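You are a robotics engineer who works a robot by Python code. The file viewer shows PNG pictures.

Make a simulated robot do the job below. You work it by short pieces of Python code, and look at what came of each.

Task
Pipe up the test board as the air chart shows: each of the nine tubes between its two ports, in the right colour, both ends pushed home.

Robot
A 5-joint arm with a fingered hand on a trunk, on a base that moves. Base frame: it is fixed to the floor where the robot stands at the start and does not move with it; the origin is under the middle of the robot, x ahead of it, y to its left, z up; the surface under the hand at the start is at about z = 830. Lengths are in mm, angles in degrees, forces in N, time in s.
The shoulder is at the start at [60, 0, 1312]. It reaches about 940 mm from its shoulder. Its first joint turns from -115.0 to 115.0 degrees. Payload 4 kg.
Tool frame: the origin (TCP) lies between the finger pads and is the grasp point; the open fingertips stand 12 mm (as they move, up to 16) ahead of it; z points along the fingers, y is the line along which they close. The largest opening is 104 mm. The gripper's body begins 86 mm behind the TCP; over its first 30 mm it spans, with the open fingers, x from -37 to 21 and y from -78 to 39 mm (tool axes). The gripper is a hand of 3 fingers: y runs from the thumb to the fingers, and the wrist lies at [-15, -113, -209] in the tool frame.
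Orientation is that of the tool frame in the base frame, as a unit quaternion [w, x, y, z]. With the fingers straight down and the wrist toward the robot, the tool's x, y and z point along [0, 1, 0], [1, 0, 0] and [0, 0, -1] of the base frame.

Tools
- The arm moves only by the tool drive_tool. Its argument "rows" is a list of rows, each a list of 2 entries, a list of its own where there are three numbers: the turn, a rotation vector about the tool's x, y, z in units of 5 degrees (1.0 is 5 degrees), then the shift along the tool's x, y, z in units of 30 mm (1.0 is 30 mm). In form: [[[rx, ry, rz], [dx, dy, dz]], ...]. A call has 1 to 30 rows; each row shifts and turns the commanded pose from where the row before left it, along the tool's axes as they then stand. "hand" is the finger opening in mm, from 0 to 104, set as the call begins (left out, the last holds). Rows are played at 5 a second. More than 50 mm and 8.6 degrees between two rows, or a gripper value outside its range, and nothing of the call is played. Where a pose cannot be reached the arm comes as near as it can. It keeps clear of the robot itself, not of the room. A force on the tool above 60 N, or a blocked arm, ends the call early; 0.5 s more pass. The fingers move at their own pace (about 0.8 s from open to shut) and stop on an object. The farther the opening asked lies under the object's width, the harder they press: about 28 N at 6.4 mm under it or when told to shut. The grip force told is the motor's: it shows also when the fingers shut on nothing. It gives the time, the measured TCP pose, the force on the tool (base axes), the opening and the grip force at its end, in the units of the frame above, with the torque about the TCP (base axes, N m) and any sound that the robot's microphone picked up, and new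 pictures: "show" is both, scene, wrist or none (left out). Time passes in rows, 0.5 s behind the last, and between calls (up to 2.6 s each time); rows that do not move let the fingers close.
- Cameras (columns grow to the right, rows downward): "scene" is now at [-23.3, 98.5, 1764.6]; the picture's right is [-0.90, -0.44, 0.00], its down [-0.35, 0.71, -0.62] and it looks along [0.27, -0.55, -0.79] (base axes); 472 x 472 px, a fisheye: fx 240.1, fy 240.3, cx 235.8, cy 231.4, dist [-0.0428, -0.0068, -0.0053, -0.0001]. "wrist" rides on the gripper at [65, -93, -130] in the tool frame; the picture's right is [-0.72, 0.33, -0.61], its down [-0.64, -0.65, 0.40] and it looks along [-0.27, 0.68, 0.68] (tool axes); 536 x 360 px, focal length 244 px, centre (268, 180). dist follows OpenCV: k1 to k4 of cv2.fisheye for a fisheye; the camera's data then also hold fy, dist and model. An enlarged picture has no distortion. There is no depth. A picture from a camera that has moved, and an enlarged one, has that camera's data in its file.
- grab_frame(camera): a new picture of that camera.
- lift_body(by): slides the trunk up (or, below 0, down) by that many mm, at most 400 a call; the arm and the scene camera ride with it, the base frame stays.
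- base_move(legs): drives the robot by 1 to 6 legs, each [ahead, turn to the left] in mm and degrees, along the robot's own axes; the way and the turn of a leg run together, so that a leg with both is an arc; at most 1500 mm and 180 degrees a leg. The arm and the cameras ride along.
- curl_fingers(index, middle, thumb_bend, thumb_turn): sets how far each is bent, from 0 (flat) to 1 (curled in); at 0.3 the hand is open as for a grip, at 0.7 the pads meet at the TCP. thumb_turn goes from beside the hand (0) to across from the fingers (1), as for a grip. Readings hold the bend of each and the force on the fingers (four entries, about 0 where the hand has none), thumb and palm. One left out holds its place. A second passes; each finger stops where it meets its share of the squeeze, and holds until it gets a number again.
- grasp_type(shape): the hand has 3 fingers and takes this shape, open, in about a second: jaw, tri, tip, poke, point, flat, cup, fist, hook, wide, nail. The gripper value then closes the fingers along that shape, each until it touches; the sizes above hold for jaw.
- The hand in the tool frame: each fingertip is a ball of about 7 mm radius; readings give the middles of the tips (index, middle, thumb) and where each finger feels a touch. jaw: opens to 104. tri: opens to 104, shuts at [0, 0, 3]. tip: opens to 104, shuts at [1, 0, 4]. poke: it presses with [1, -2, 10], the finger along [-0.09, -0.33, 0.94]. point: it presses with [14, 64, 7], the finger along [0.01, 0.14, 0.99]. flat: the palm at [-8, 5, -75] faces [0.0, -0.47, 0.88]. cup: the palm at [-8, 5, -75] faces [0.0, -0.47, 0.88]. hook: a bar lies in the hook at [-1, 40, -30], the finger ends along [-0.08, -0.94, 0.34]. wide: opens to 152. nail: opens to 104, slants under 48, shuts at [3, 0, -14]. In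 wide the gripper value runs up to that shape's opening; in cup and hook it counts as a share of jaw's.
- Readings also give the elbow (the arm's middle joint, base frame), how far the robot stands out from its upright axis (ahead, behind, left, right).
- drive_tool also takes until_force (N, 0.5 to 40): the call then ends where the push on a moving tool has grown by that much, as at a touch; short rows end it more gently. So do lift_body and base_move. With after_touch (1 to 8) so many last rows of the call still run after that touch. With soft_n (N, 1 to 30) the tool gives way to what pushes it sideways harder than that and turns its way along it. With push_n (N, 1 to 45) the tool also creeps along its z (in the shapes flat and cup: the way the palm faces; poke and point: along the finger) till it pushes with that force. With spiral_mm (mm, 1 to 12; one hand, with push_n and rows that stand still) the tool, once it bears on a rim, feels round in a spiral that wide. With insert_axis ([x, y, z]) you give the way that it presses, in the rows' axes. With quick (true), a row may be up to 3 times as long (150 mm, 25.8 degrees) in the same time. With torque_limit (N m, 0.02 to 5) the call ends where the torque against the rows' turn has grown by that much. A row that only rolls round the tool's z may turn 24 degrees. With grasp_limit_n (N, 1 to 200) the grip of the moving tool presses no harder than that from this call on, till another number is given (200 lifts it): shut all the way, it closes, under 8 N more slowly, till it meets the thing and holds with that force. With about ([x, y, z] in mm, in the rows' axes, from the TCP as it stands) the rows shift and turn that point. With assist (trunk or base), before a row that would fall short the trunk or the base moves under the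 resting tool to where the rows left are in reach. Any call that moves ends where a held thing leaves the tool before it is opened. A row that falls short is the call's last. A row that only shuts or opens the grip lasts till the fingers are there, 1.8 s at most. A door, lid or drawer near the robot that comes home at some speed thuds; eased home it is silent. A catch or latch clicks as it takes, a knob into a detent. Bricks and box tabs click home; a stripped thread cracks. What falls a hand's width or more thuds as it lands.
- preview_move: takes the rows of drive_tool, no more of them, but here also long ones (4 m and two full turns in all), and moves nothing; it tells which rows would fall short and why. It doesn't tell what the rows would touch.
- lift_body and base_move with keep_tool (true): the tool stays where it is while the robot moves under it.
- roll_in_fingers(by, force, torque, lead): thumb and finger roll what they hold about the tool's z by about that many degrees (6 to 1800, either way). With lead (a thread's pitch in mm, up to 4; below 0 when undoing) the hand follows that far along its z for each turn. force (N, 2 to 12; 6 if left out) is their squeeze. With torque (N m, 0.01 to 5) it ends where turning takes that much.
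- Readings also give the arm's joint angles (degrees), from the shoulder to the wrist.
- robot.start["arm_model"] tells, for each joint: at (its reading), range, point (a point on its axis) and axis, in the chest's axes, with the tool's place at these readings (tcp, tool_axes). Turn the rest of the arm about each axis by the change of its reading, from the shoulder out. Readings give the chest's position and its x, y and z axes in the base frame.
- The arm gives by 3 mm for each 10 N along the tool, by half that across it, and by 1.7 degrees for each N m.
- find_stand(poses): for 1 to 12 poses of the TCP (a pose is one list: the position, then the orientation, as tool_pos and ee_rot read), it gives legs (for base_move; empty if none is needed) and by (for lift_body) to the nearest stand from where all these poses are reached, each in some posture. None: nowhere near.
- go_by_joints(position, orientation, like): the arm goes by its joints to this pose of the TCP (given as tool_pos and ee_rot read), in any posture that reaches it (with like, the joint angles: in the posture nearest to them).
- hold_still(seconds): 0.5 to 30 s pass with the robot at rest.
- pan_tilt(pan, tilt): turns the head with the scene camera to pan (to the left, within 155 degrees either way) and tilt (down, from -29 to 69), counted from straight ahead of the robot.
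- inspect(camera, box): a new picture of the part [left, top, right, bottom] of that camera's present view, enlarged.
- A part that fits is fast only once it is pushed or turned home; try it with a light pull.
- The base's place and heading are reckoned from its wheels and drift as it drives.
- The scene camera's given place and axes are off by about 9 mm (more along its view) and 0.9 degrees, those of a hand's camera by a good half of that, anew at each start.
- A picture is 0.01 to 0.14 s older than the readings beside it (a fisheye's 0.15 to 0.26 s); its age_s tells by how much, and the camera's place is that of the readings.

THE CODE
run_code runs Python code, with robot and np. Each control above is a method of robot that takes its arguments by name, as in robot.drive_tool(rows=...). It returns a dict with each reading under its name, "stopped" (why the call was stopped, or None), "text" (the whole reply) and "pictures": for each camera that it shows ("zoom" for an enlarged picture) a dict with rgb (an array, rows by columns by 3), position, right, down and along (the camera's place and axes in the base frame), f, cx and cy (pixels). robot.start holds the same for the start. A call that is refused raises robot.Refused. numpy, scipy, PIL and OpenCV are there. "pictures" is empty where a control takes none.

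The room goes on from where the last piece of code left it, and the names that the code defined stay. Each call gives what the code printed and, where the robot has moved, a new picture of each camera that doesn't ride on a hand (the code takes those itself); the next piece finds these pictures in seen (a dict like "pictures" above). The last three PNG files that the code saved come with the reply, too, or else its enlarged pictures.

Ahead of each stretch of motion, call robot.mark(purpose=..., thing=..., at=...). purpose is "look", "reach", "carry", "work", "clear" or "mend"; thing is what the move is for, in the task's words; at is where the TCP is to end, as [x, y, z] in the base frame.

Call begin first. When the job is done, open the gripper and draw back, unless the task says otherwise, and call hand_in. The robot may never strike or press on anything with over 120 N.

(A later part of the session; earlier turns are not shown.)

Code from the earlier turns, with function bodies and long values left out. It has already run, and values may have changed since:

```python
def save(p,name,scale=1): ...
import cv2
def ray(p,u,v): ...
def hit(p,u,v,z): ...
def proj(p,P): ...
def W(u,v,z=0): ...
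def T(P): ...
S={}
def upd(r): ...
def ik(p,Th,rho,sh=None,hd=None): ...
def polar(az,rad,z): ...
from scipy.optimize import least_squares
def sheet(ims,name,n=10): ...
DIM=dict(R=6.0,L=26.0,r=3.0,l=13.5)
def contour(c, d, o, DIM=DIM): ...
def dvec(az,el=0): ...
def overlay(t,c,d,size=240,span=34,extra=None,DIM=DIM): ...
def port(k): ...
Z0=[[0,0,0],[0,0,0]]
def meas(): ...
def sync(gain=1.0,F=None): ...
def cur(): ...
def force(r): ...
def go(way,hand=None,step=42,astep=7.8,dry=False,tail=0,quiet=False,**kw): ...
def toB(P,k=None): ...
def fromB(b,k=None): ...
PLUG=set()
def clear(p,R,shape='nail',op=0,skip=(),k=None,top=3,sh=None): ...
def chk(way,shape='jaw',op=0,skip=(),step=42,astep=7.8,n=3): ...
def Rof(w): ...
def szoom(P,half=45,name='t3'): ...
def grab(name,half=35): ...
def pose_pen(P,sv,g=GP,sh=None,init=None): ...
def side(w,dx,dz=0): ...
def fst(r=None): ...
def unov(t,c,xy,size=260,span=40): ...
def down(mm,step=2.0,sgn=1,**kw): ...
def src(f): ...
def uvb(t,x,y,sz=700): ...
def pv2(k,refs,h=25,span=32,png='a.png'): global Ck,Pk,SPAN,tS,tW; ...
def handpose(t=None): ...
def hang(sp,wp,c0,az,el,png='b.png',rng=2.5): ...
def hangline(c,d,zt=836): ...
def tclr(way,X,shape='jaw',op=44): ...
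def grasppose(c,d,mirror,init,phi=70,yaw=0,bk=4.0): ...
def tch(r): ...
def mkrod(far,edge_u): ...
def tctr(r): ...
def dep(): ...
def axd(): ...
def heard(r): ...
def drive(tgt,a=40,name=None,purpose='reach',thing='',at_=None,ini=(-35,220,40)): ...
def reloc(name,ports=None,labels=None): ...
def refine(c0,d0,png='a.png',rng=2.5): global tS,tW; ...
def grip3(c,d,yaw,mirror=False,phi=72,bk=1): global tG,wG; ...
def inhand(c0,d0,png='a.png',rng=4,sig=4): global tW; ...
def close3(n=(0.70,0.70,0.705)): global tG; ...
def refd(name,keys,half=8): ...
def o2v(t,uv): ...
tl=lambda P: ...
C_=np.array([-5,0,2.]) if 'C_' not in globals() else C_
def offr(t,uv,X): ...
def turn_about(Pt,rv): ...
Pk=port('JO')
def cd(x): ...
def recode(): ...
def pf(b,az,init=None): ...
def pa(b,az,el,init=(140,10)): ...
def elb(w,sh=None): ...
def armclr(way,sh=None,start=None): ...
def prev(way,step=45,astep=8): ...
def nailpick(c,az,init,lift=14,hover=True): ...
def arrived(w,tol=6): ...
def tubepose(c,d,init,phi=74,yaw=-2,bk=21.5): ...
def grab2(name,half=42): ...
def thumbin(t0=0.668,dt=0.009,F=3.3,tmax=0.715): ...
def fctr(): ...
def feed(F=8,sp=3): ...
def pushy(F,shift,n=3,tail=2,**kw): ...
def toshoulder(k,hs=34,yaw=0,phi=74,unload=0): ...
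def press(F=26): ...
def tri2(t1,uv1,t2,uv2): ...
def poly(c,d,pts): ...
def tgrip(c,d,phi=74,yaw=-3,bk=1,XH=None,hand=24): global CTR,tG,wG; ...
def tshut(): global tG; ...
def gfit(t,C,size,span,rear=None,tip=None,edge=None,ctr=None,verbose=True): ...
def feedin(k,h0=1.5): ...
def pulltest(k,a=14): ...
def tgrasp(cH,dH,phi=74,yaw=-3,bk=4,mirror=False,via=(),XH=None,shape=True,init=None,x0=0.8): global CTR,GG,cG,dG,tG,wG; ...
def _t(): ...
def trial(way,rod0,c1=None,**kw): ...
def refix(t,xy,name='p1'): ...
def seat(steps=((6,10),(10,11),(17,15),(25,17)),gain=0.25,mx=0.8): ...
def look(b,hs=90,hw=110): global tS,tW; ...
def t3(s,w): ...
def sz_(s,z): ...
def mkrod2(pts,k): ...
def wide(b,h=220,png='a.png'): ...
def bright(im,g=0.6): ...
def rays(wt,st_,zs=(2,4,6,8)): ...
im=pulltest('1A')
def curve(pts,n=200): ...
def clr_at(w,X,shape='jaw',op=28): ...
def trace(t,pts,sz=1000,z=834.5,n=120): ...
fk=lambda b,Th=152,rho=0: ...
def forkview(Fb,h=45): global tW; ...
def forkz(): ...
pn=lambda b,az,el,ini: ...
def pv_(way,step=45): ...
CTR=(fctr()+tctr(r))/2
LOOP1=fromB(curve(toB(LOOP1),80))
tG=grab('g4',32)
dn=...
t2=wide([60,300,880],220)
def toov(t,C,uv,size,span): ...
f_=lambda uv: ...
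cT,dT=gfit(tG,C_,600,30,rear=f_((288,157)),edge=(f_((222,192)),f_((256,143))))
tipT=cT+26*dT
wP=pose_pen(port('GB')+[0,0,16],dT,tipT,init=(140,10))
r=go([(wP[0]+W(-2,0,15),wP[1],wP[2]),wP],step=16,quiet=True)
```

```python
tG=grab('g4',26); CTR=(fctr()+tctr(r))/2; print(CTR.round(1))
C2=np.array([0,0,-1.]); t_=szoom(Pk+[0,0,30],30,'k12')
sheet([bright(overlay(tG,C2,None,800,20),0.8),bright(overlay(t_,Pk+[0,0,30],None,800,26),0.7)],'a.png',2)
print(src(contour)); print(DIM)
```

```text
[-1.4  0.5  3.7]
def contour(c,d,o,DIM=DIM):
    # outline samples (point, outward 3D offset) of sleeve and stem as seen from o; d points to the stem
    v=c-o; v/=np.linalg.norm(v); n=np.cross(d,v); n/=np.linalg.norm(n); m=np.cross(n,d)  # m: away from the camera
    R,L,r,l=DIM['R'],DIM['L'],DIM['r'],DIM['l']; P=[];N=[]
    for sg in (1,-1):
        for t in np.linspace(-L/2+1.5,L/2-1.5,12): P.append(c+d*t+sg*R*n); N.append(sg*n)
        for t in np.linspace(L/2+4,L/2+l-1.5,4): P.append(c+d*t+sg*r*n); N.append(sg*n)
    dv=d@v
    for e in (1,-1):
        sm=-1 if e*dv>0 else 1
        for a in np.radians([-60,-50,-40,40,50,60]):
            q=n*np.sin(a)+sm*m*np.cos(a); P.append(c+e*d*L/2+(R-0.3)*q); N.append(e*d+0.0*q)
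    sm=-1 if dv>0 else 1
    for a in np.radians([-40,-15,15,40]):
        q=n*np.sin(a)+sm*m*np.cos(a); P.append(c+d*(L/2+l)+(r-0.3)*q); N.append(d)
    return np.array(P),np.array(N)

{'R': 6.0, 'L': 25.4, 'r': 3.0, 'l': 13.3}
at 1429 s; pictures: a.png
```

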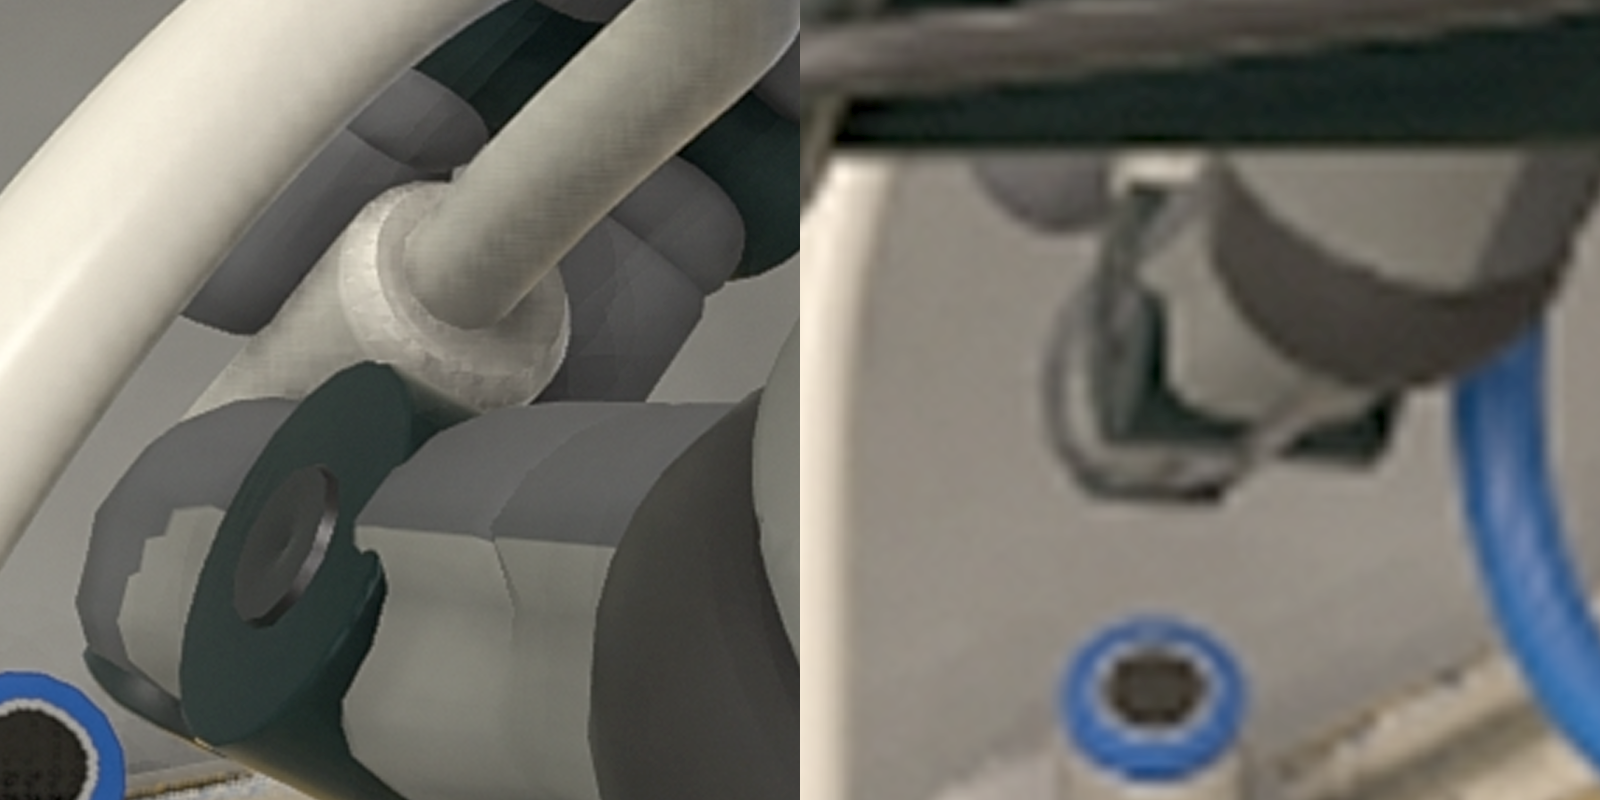

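```python
def rimfit(t,C,size,span,inner=(),outer=(),edge=(),front=(),sil=(),ctr=None,png='b.png'):
    ctr=CTR if ctr is None else ctr; a=np.linspace(0,2*np.pi,240); k=size/(2*span)
    def cd(x): d=np.r_[x[3:5],1]; return x[:3],d/np.linalg.norm(d)
    def circ(c,d,s,R): e1=np.cross(d,[0,1,0]); e1/=np.linalg.norm(e1); e2=np.cross(d,e1); P=c+s*d+R*(np.cos(a)[:,None]*e1+np.sin(a)[:,None]*e2); q=proj(t,C); kk=t['f']/np.linalg.norm(C-t['position']); return (proj(t,P)-q)*size/(2*span*kk)+size/2
    def dist(pts,Q):
        out=[]
        for p in pts:
            i=np.linalg.norm(Q[:-1]-p,axis=1).argmin(); tg=Q[(i+1)%239]-Q[(i-1)%239]; n=np.array([tg[1],-tg[0]])/np.linalg.norm(tg); out.append((p-Q[i])@n/k)
        return np.array(out)
    o=t['position']; U=lambda uv: ray(t,*unov(t,C,uv,size,span))
    def f(x):
        c,d=cd(x); v=ctr-c; fl=x[5]; r=[(v-d*(v@d))/0.9,[(v@d)/8,(fl-1.3)/0.3],(d-dT)/0.3]
        r+=[dist(np.array(inner,float),circ(c,d,-12.7,6-fl))/0.2,dist(np.array(outer,float),circ(c,d,-12.7+fl,6))/0.2,dist(np.array(front,float),circ(c,d,12.7-fl*0.6,6-fl*0.15))/0.2]
        for uv in edge: u=U(uv); n=np.cross(u,d); n/=np.linalg.norm(n); r.append([(abs((c-o)@n)-6)/0.15])
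        return np.concatenate(r)
    q=least_squares(f,np.r_[cT,dT[:2]/dT[2],1.3]); c,d=cd(q.x); sd=np.sqrt(np.diag(np.linalg.pinv(q.jac.T@q.jac)))
    print('c',c.round(1),'d',d.round(2),'tip',(c+26*d).round(1),'fillet %.1f cost %.1f'%(q.x[5],q.cost),sd.round(2))
    im=bright(overlay(t,C,None,size,span),0.8).copy()
    for s,R in ((-12.7,6-q.x[5]),(-12.7+q.x[5],6),(12.7-q.x[5]*0.6,6),(26,3)):
        for p in circ(c,d,s,R)[::6]: cv2.circle(im,tuple(np.round(p).astype(int).tolist()),1,(255,0,0),-1)
    sheet([im],png,1); return c,d
c_,d_=rimfit(tG,C2,800,20,inner=[(378,250),(395,302),(440,350),(500,375),(540,362),(562,325)],outer=[(340,258),(349,312),(375,357),(480,408)],edge=[(345,228),(290,295),(218,378)],front=[(195,402),(185,415)])
```

```text
c [1.1 0.3 0.6] d [-0.26 -0.    0.97] tip [-5.7  0.3 25.7] fillet 1.3 cost 6.9 [0.55 0.74 1.39 0.02 0.05 0.08]
at 1429 s; pictures: b.png
```

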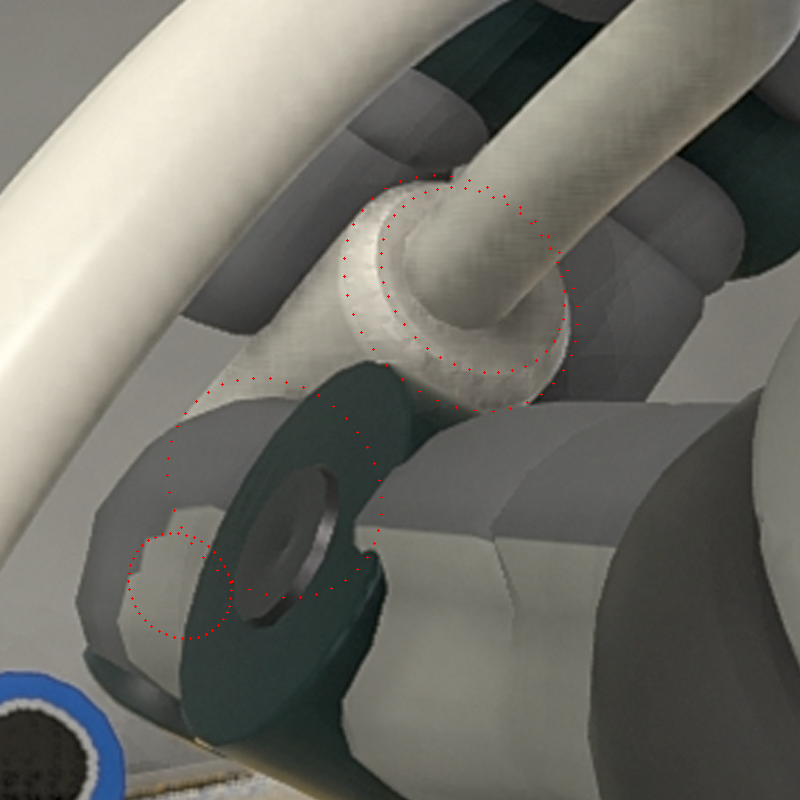

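```python
cT,dT=c_+d_*1.0+[-0.6,0.2,0],d_; tipT=cT+26*dT
pv2('GB',['GB'],h=22,span=36); ph,Rh=handpose(); off=ph-meas()[0]; print(T(off).round(1),dep())
w=pose_pen(Pk-off+[0,0,3],dT,tipT,init=cur()[1:]); print(np.round(w[1:]),T(w[0]-S['p']).round(1),clear(w[0],Rof(w),'jaw',0))
r=go([w],step=8,astep=5,quiet=True); tch(r); print(T(force(r)).round(1),dep())
pv2('GB',['GB'],h=12,span=28)
```

```text
p1 [[-3.2, 1.1]]
p2 [[-2.7, 0.5]]
[ 3.2 -0.8 -1.1] [ 2.6  0.3 20.9]
[140.  24.] [ -2.4   1.9 -18.1] [('middle-GB', 19.5), ('palm-GOt', 30.4), ('middle-gate', 37.7)]
t 1429.9 bend [0.7, 0.68, 0.68, 1.0] tips [[8.0, 6.8, 3.4], [-8.4, 9.4, 4.2], [0.7, -10.4, 3.4]] ff [2.6, 5.4, 6.4, 0.0] gap 4.2 grip 6.9 ([[5.3, 4.3, 3.0], [-5.2, 4.9, 6.6], [0.5, -3.6, 3.7]], None)
   axis pts [[1.2, 0.5, 2.4], [-2.2, 0.7, 8.8], [0.3, 2.0, 3.9]]
[ 0.   0.9 -0.6] [-0.2  0.1  2.4]
p1 []
p2 []
at 1431 s; pictures: scene, a.png
```

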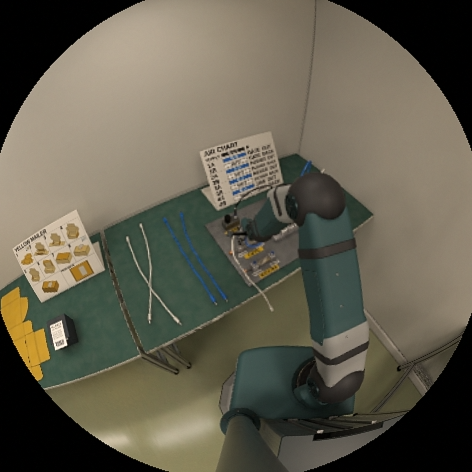

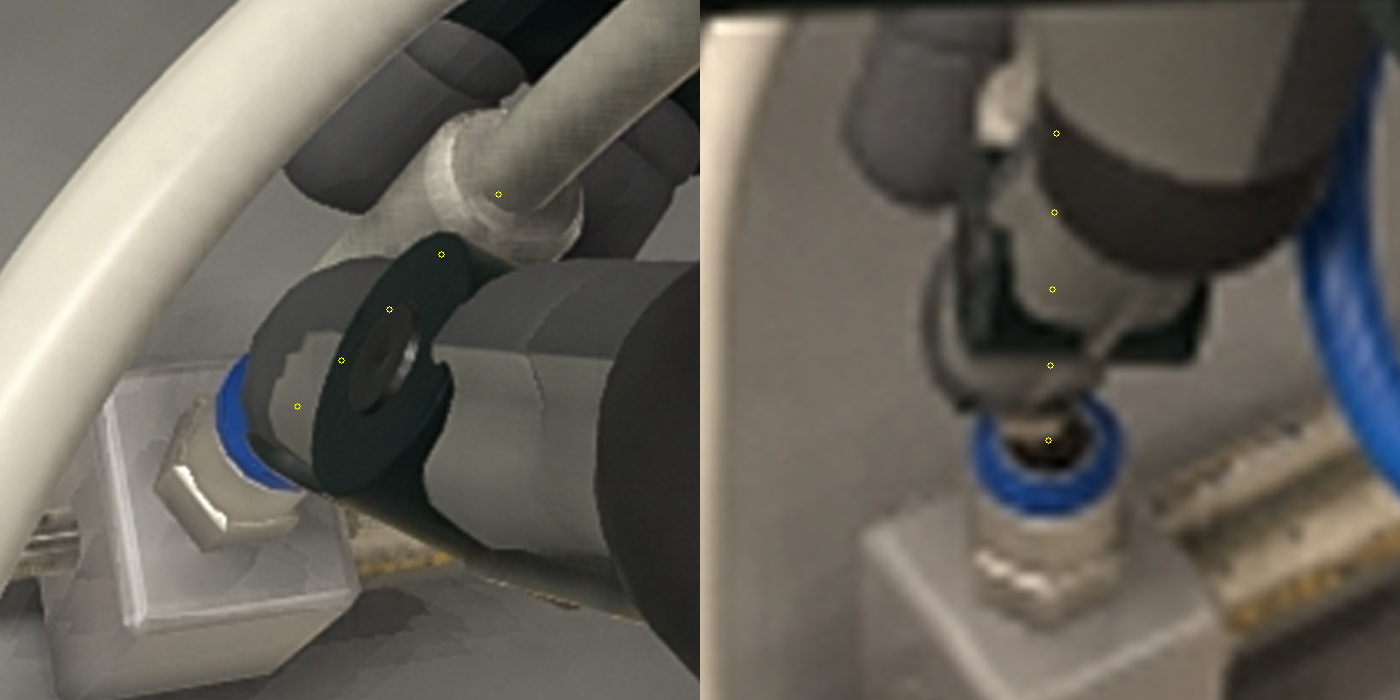

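```python
robot.mark(purpose='work',thing='tube into GATE BACK',at=[float(x) for x in S['p']-[0,0,16]])
p0,th,rh=cur(); r=go([(p0+W(0.8,-0.5,-0.5),th,rh)],step=3,quiet=True)
r=down(9,2,until_force=2.5); print(dep(),T(force(r)).round(1),r['stopped']); fst(r)
pv2('GB',['GB'],h=8,span=24)
```

```text
[ 1.5 -0.8 -4.5] [ 0.7 -0.5  2.2] stopped in row 5: the force on the tool changed by as much as was asked; the commanded pose now lies on the row's line, as far along as the tool got
t 1433.4 bend [0.7, 0.68, 0.68, 1.0] tips [[8.0, 6.8, 3.4], [-9.3, 8.6, 3.9], [0.3, -9.8, 1.1]] ff [2.6, 6.0, 6.9, 0.0] gap 5.1 grip 7.0 ([[3.4, 4.7, 2.7], [-4.5, 5.9, 5.9], [-0.1, -3.4, 3.6]], "stopped in row 5: the force on the tool changed by as much as was asked; the commanded pose now lies on the row's line, as far along as the tool got")
p1 []
p2 []
at 1433 s; pictures: scene, a.png
```

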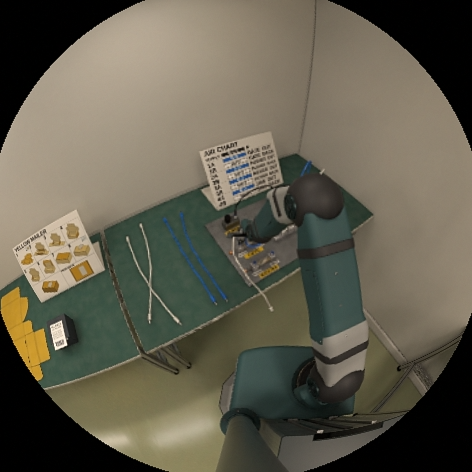

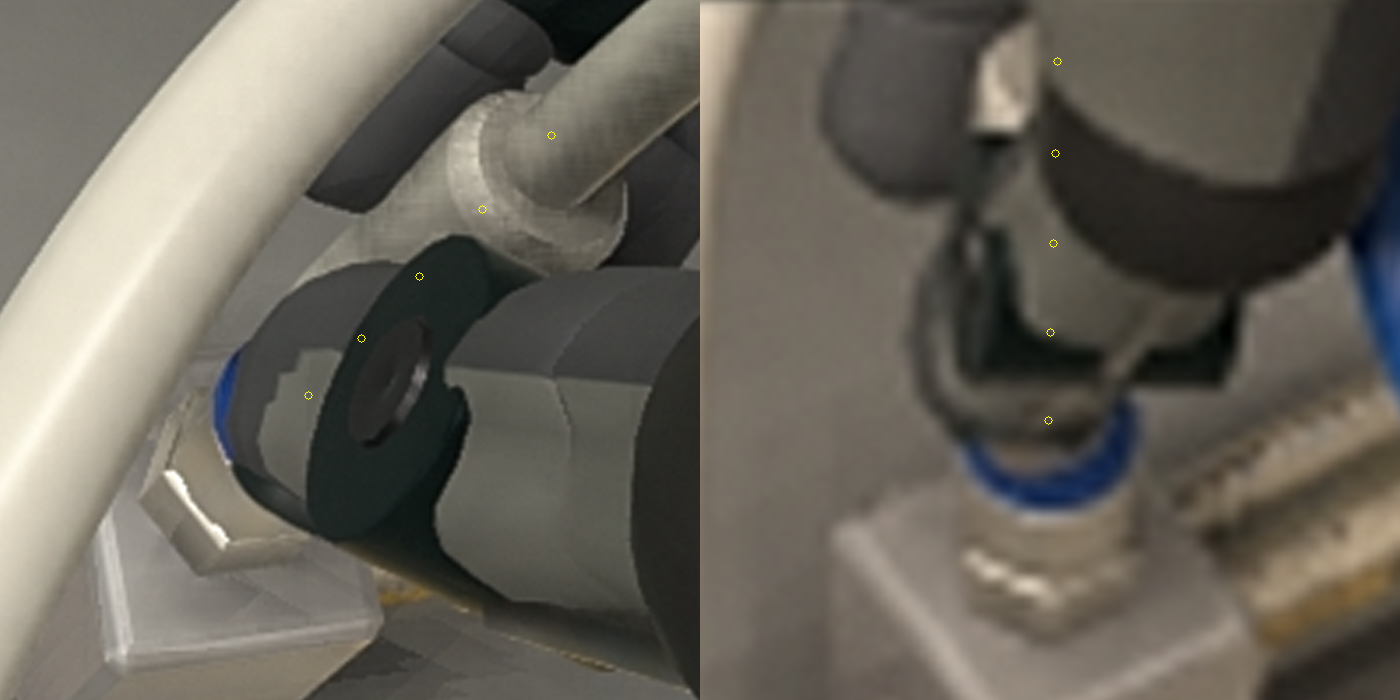

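```python
pm=S['p'].copy(); p0,th,rh=cur()
r=go([(p0+[0,0,3.5],th,rh),(p0+W(1.2,0.7,4.2),th,rh)],step=2.5,quiet=True); print(T(S['p']-pm).round(1),dep())
t_=szoom(Pk+[0,0,8],24,'k12'); a=overlay(refd('k12',['GB']) if False else t_,Pk+[0,0,8],None,600,24)
r=down(9,2,until_force=2.5); print(dep(),T(force(r)).round(1),r['stopped']); fst(r)
t_=szoom(Pk+[0,0,8],24,'k12'); sheet([bright(a,0.8),bright(overlay(t_,Pk+[0,0,8],None,600,24),0.8)],'a.png',2)
```

```text
[1.2 1.4 5. ] [2.7 0.  0.6]
[ 2.7  0.3 -6.7] [ 0.7 -1.5  0.9] stopped in row 5: the force on the tool changed by as much as was asked; the commanded pose now lies on the row's line, as far along as the tool got
t 1436.5 bend [0.7, 0.68, 0.69, 1.0] tips [[8.3, 5.7, 4.5], [-9.5, 8.9, 4.5], [-1.7, -11.1, 3.0]] ff [3.6, 6.0, 6.3, 0.1] gap 0.7 grip 7.3 ([[4.6, 3.1, 3.2], [-5.1, 5.8, 7.9], [0.1, -5.4, 2.9]], "stopped in row 5: the force on the tool changed by as much as was asked; the commanded pose now lies on the row's line, as far along as the tool got")
at 1437 s; pictures: scene, a.png
```

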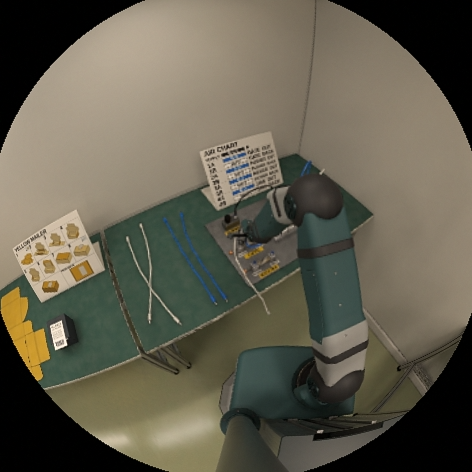

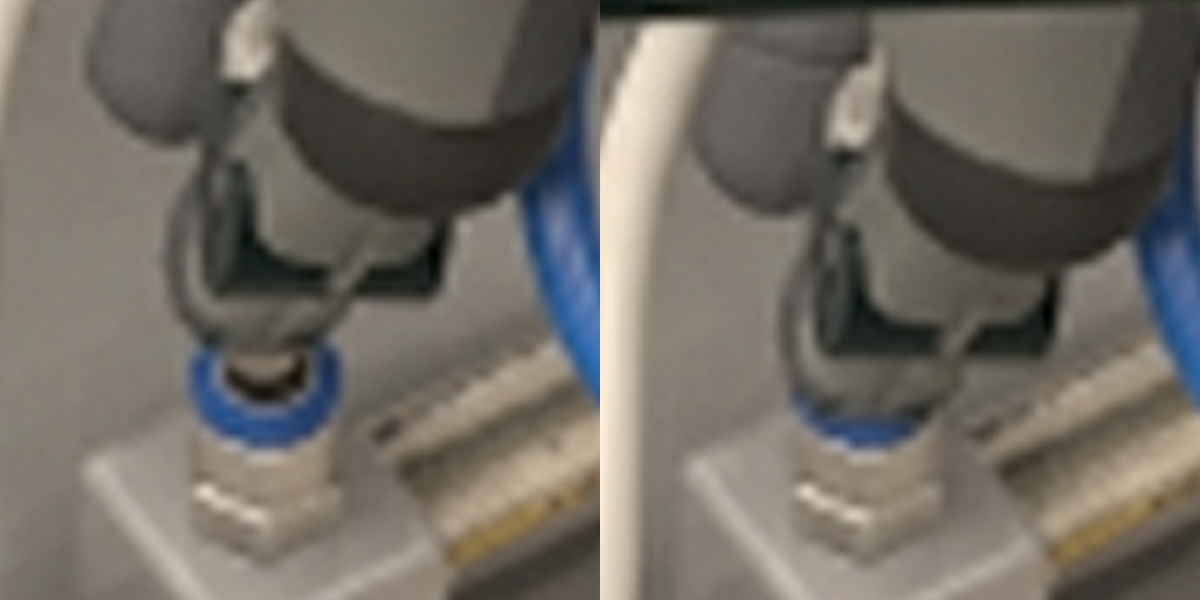

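```python
r=seat(steps=((6,10),(10,12)))
pv2('GB',['GB'],h=10,span=26)
```

```text
[ 3.4  0.3 -8.9] [ 1.7 -1.2  3.5] None []
t 1438.0 bend [0.7, 0.68, 0.69, 1.0] tips [[9.1, 5.3, 3.7], [-8.4, 9.0, 4.9], [-1.9, -9.5, 3.0]] ff [5.7, 9.1, 10.9, 0.0] gap 0.0 grip 9.7 ([[4.8, 4.0, 1.6], [-5.1, 5.4, 8.3], [0.0, -4.4, 3.4]], None)
[  2.7   0.5 -10.7] [1.3 0.3 9.6] None []
t 1439.2 bend [0.71, 0.68, 0.69, 1.0] tips [[9.3, 4.1, 3.8], [-8.1, 8.6, 5.2], [-1.0, -9.4, 3.1]] ff [6.4, 10.2, 13.2, 0.0] gap 0.6 grip 11.4 ([[4.3, 4.2, 1.3], [-5.3, 5.9, 9.2], [-0.1, -3.9, 3.2]], None)
p1 []
p2 []
at 1439 s; pictures: scene, a.png
```

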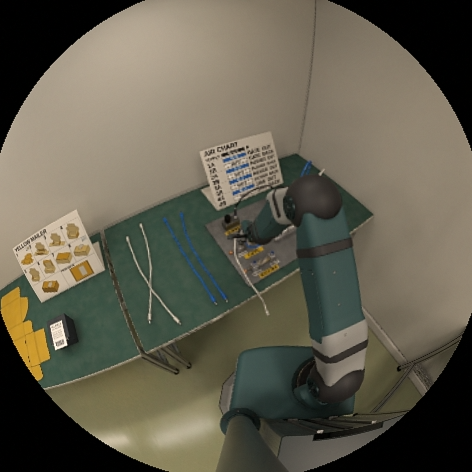

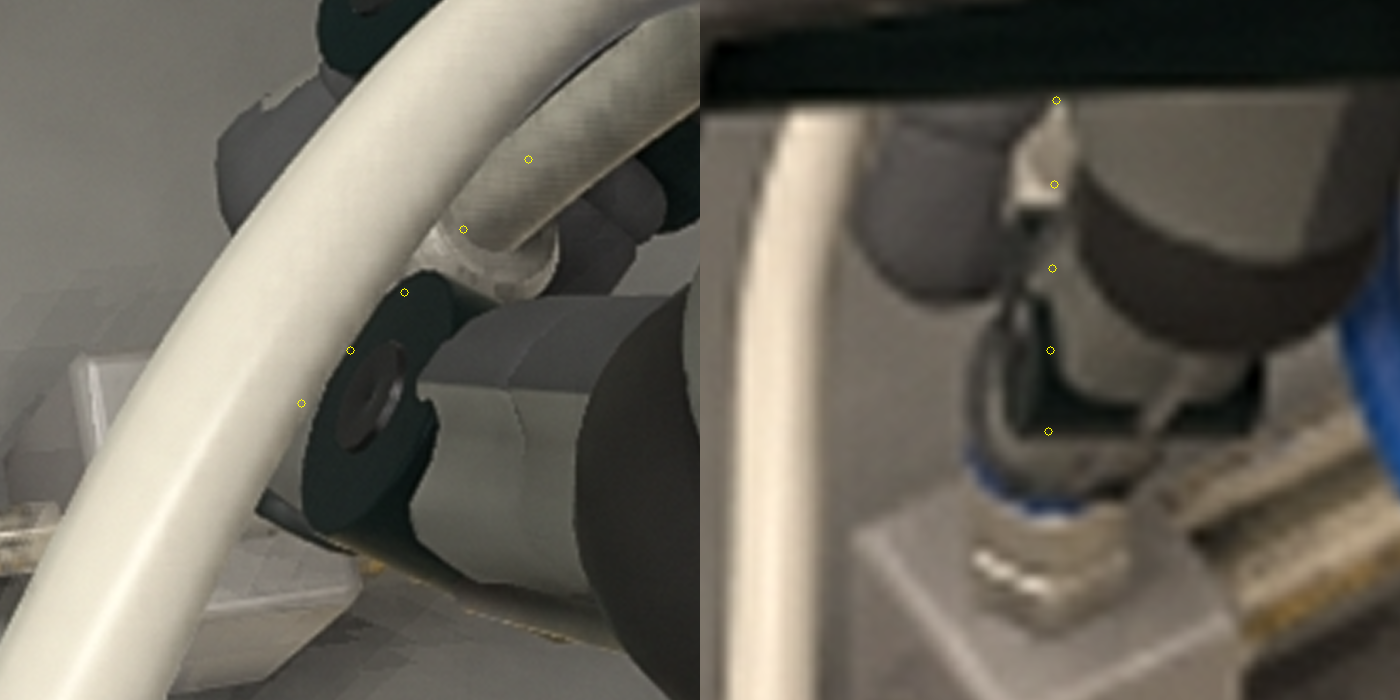

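```python
r=pushy(17,W(-1.2,0.5,0),n=2,tail=3,grasp_limit_n=15)
if not heard(r):
    f=np.array(r['wrist_force']); f[2]=0; sh_=f*0.2
    r=pushy(25,sh_*min(1,0.8/max(1e-6,np.linalg.norm(sh_))),n=2,tail=5,grasp_limit_n=17)
pv2('GB',['GB'],h=10,span=26)
```

```text
[  2.3   0.5 -13.9] [ 0.2 -0.6 15.3] None []
t 1440.4 bend [0.7, 0.68, 0.69, 1.0] tips [[9.3, 5.2, 4.1], [-8.1, 8.6, 5.2], [-1.0, -9.4, 3.1]] ff [10.2, 13.1, 18.5, 0.1] gap 0.5 grip 14.2 ([[5.3, 3.8, 1.3], [-5.4, 6.1, 9.1], [0.2, -4.4, 3.9]], None)
[  2.9   0.7 -19.7] [-1.5 -1.9 25.2] None ['heard: snap']
t 1442.0 bend [0.7, 0.67, 0.69, 1.0] tips [[9.8, 4.0, 4.6], [-8.1, 8.7, 4.1], [-1.0, -9.4, 3.1]] ff [16.4, 19.5, 22.3, 0.0] gap 0.4 grip 16.5 ([[4.9, 3.9, 0.4], [-4.6, 7.2, 7.6], [-1.0, -5.7, 2.7]], None)
p1 []
p2 []
at 1442 s; pictures: scene, a.png
```

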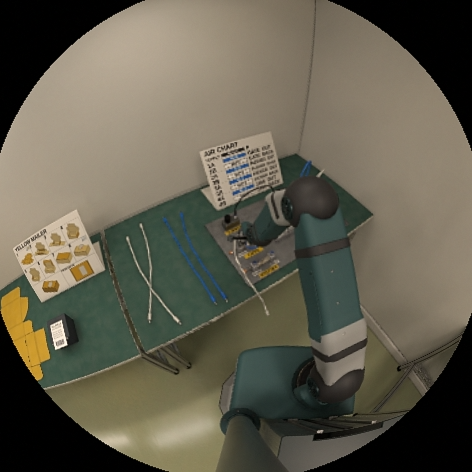

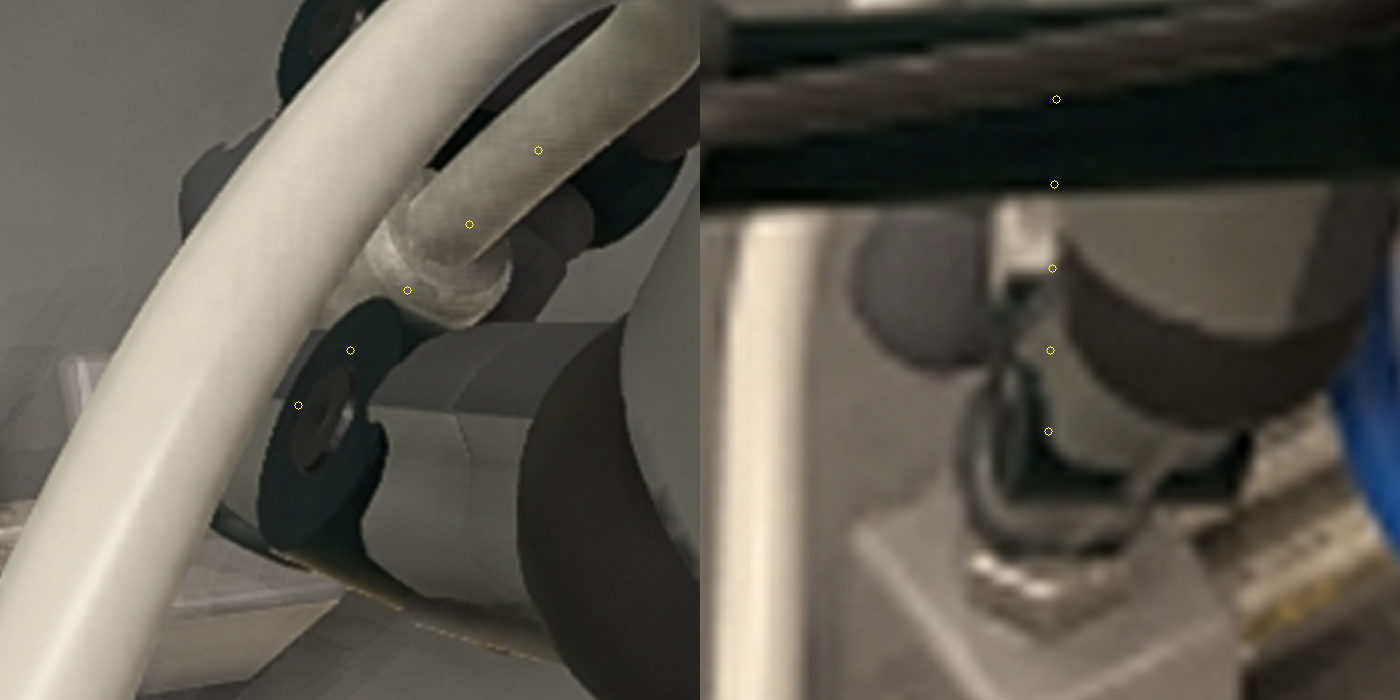

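```python
im=pulltest('GB',15); Fz=force(r)[2]; print(S['wrist_force'])
sheet([im],'b.png',1)
t2=wide([60,300,880],220)
```

```text
pull dz 1.8 [ 0.6 -1.1 -3.6] None
t 1443.2 bend [0.71, 0.67, 0.69, 1.0] tips [[9.8, 4.0, 4.6], [-8.9, 9.1, 4.8], [-1.9, -9.0, 2.9]] ff [6.6, 9.5, 11.7, 0.0] gap 0.4 grip 12.5 ([[4.4, 3.8, 1.0], [-5.8, 6.8, 7.7], [-0.8, -3.6, 3.4]], None)
[-1.3 -0.1 -3.6]
at 1443 s; pictures: scene, b.png, a.png
```

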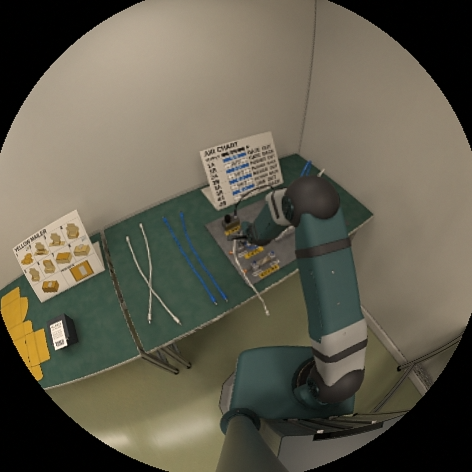

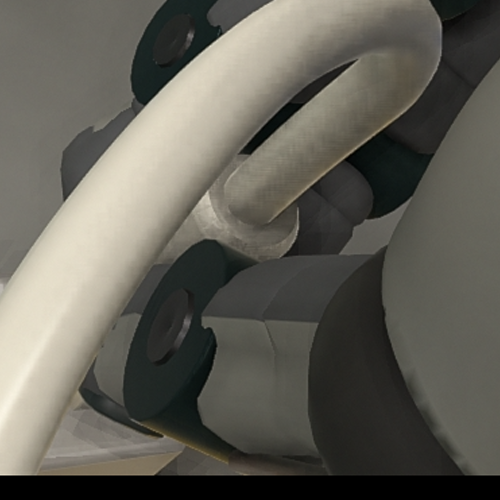

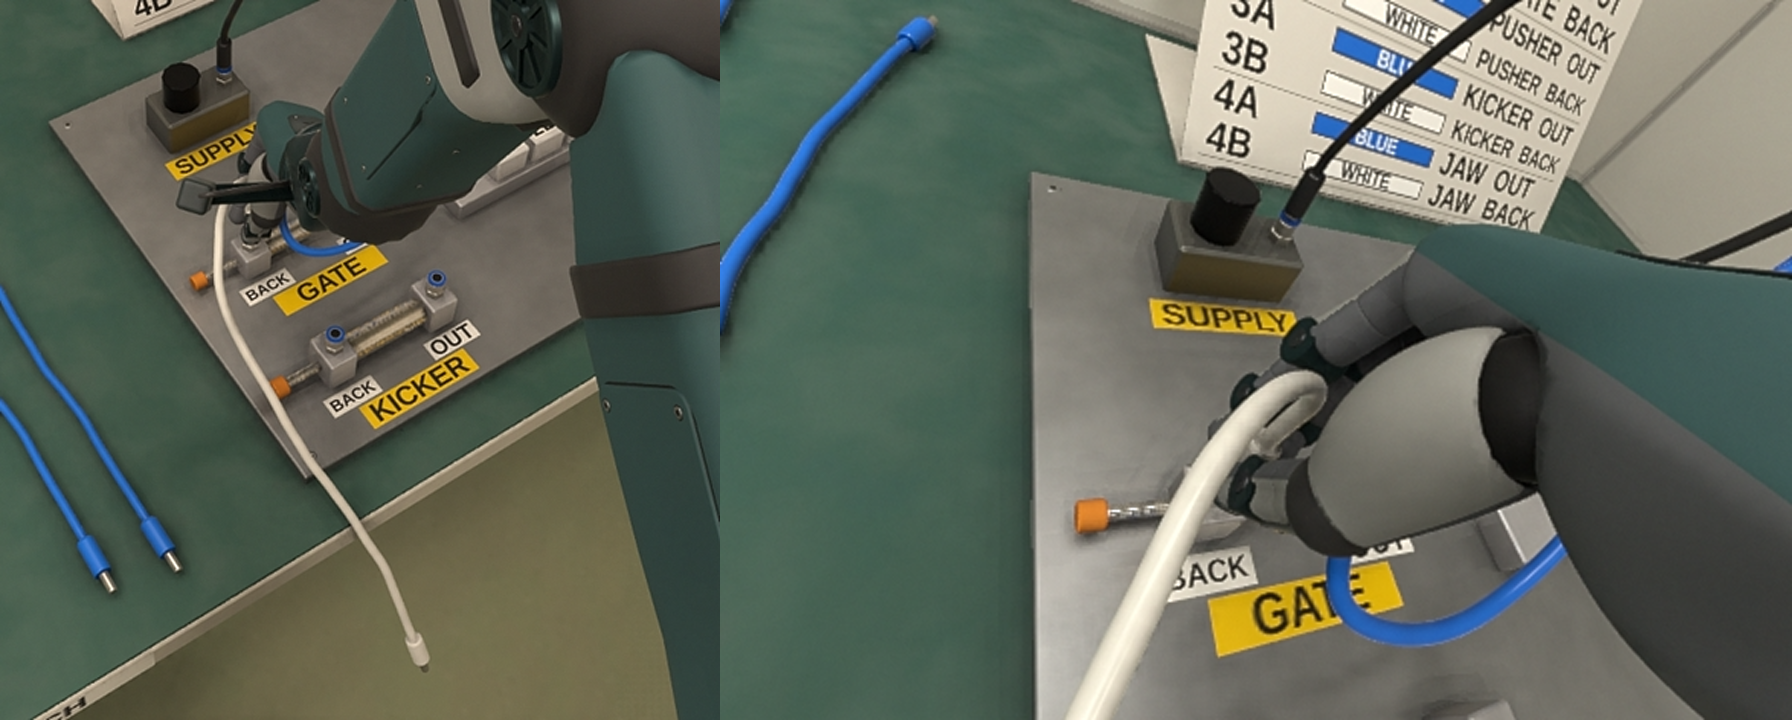

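```python
PLUG.add('GB'); sync(1,force(r)); w0=cur(); print(toB(w0[0]).round(),w0[1:])
est=toB(hit(t2,*uvb(t2,417,650,720),680)); print(est.round())
wG=grasppose(fromB(est),dvec(-85,-70),False,(155,15),phi=71,yaw=-3,bk=-1)
way=[(w0[0]+W(10,-2,22),w0[1],w0[2]),(w0[0]+W(32,-6,62),w0[1],w0[2]-4),(fromB([105,330,990]),144,12),(fromB([125,220,960]),152,8),(fromB([120,110,860]),164,8),(side(wG,75,50)[0],wG[1],wG[2])]
chk(way,'jaw',32,skip=('GB',),step=20); tclr(way,LOOP1,op=32); assert prev(way)
robot.mark(purpose='clear',thing='tube at GATE BACK',at=[float(x) for x in way[2][0]])
r=upd(robot.drive_tool(rows=[Z0]*2,hand=32,grasp_limit_n=200)); sync()
r=go(way[:2],step=20,quiet=True); print(r['stopped'],T(force(r)).round(1))
assert np.linalg.norm(force(r))<2
robot.mark(purpose='reach',thing='white tube, second end (for 1B)',at=[float(x) for x in wG[0]])
r=go(way[2:],quiet=True); print(r['stopped'],arrived(way[-1]))
look(est,80,80)
```

```text
[ 52. 411. 891.] (np.float64(140.14951783278397), np.float64(24.264882605694726))
[ 35. 155. 680.]
30 rows; least [(4.8, 'middle-GOt', 4), (6.3, 'middle-GOt', 5), (9.7, 'middle-GOt', 3)] IK bad [] q end [ -1.  66. 129. -40.  12.]
tube clearance [(-7.0, 'middle', 0), (-6.4, 'thumb', 3), (-4.2, 'middle', 5)] of 39
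14 every row is in reach
None [-0.3  0.1  0. ]
None True
at 1449 s; pictures: scene, a.png
```

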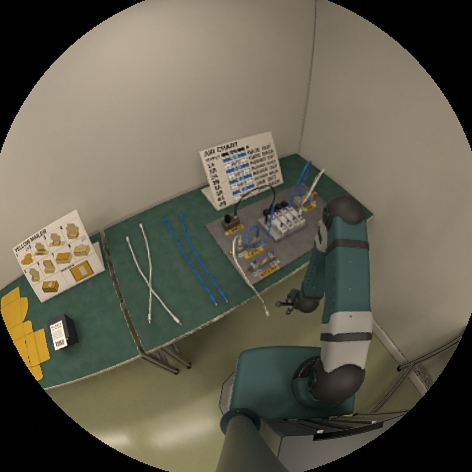

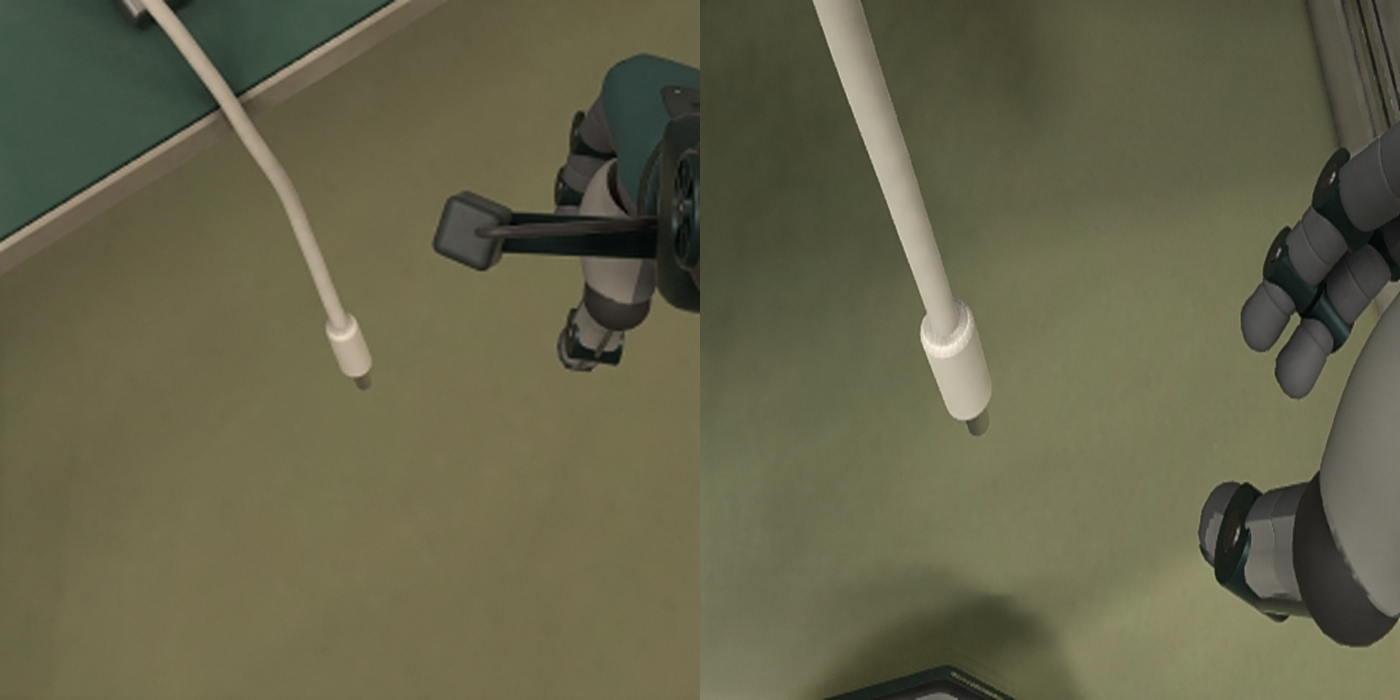

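```python
cH,dH=hang([(364,383),(357,366),(341,327)],[(978,427),(970,402),(946,324)],[35,155,680],-80,-68)
e=sz_((230,105),836); XH=hangline(cH,dH); print(toB(XH[::4]).round(),e.round())
for phi,yaw in ((76,-3),(72,-3),(72,-8)):
    wG=grasppose(cH,dH,False,cur()[1:],phi=phi,yaw=yaw,bk=1); print(np.round(wG[1:]),ik(*wG).round(),clear(wG[0],Rof(wG),'jaw',30,top=2),clr_at(wG,XH))
```

```text
B [ 26.9 148.6 705.8] az,el [-72. -68.] tip [ 30.5 139.5 681.7] cost 2.6
B [ 27.2 149.1 705. ] az,el [-71.1 -67.9] scores [np.float64(0.56), np.float64(0.61)]
[[ 30. 140. 681.]
 [ 26. 154. 719.]
 [ 23. 161. 747.]
 [ 21. 167. 775.]
 [ 19. 174. 801.]
 [ 15. 184. 821.]
 [ 11. 198. 833.]
 [ -6. 245. 836.]] [  1. 205. 836.]
[156.  -3.] [-17.  68. 126. -38.  -3.] [('palm-table', 1.7), ('palm-board', 45.5)] (-3.9, 'palm')
[155.   3.] [-16.  68. 127. -41.   3.] [('palm-table', 6.0), ('palm-board', 51.3)] (2.2, 'palm')
[150.   3.] [-16.  70. 129. -50.   3.] [('index-table', 10.5), ('palm-board', 59.3)] (-0.5, 'palm')
at 1449 s; pictures: b.png
```

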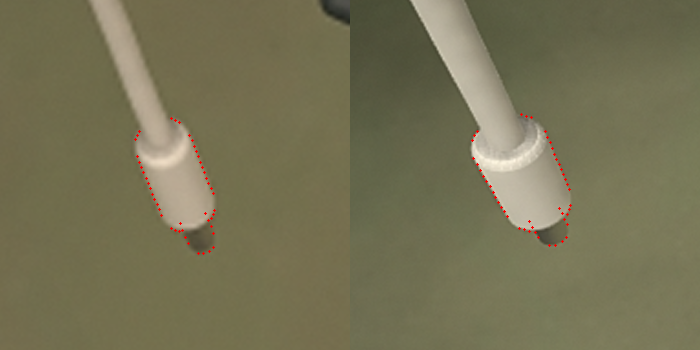

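```python
k1=np.array(toB(cH-dH*12.7))+(np.array([1,205,836.])-toB(cH-dH*12.7))*0.5+[3,-9,4]
XH=poly(cH,dH,[k1,(2,198,832),(-8,247,848)])
for phi in (72,68,64):
  for yaw in (-6,-10,-14,-18):
    wG=grasppose(cH,dH,False,cur()[1:],phi=phi,yaw=yaw,bk=2); print(phi,yaw,np.round(wG[1:]),clear(wG[0],Rof(wG),'jaw',26,top=1),clear(side(wG,36)[0],Rof(wG),'jaw',32,top=1),clr_at(wG,XH))
```

```text
72 -6 [152.   3.] [('index-table', 9.0)] [('index-table', 24.2)] (7.6, 'palm')
72 -10 [148.   2.] [('index-table', 11.9)] [('index-table', 26.8)] (4.5, 'palm')
72 -14 [144.   2.] [('index-table', 14.9)] [('index-table', 28.7)] (1.2, 'palm')
72 -18 [140.   1.] [('index-table', 17.3)] [('index-table', 30.2)] (-0.7, 'palm')
68 -6 [150.   8.] [('index-table', 12.8)] [('index-table', 31.0)] (12.2, 'palm')
68 -10 [146.   7.] [('index-table', 15.5)] [('index-table', 32.7)] (8.6, 'palm')
68 -14 [142.   7.] [('index-table', 17.6)] [('index-table', 34.2)] (5.8, 'palm')
68 -18 [138.   6.] [('index-table', 19.8)] [('index-table', 35.1)] (4.3, 'palm')
64 -6 [148.  14.] [('index-table', 17.2)] [('index-table', 38.2)] (15.6, 'palm')
64 -10 [144.  12.] [('index-table', 19.2)] [('index-table', 38.9)] (12.6, 'palm')
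64 -14 [140.  11.] [('index-table', 21.0)] [('index-table', 39.6)] (10.3, 'palm')
64 -18 [137.  10.] [('index-table', 22.4)] [('index-table', 40.2)] (9.0, 'palm')
at 1449 s; pictures: none, as the robot has not moved
```

```python
wG=grasppose(cH,dH,False,cur()[1:],phi=68,yaw=-8,bk=2)
r=tgrasp(cH,dH,phi=68,yaw=-8,bk=2,XH=XH,shape=False)
```

```text
[148.   8.] [-16.  71. 129. -53.   8.] [('index-table', 13.4)]
2 rows; least [(34.0, 'index-table', 1), (40.4, 'index-table', 0)] IK bad [] q end [ -9.  72. 130. -54.   8.]
tube clearance [(10.3, 'palm', 7), (14.9, 'palm', 6), (20.0, 'index', 5)] of 8
4 every row is in reach
wrist [-0.4  0.1 -0.1] [-71. -68.] 0.56 scene [0.3 0.7 0.2] [-59. -72.] 0.42
err [-0.5  1.4  1.6]
t 1452.7 bend [0.69, 0.69, 0.68, 1.0] tips [[9.3, 8.8, 3.9], [-9.3, 7.6, 3.9], [0.2, -10.0, 2.8]] ff [3.3, 3.8, 6.2, 0.0] gap 4.3 grip 7.2 ([[5.6, 4.8, 2.3], [-5.6, 5.2, 7.4], [0.7, -4.9, 3.5]], None)
   axis pts [[2.0, 0.9, 0.7], [-1.9, 2.8, 10.9], [1.2, 0.6, 4.3]]
t 1453.3 bend [0.69, 0.69, 0.68, 1.0] tips [[9.3, 8.8, 3.9], [-9.3, 7.6, 3.9], [0.2, -10.0, 2.8]] ff [3.3, 3.8, 6.2, 0.1] gap 4.5 grip 7.4 ([[5.9, 4.8, 1.8], [-5.0, 4.9, 6.1], [0.9, -4.9, 3.6]], None)
   axis pts [[2.5, 0.8, -0.3], [-0.6, 2.2, 8.3], [1.7, 0.6, 4.5]]
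at 1453 s; pictures: scene, b.png, a.png
```

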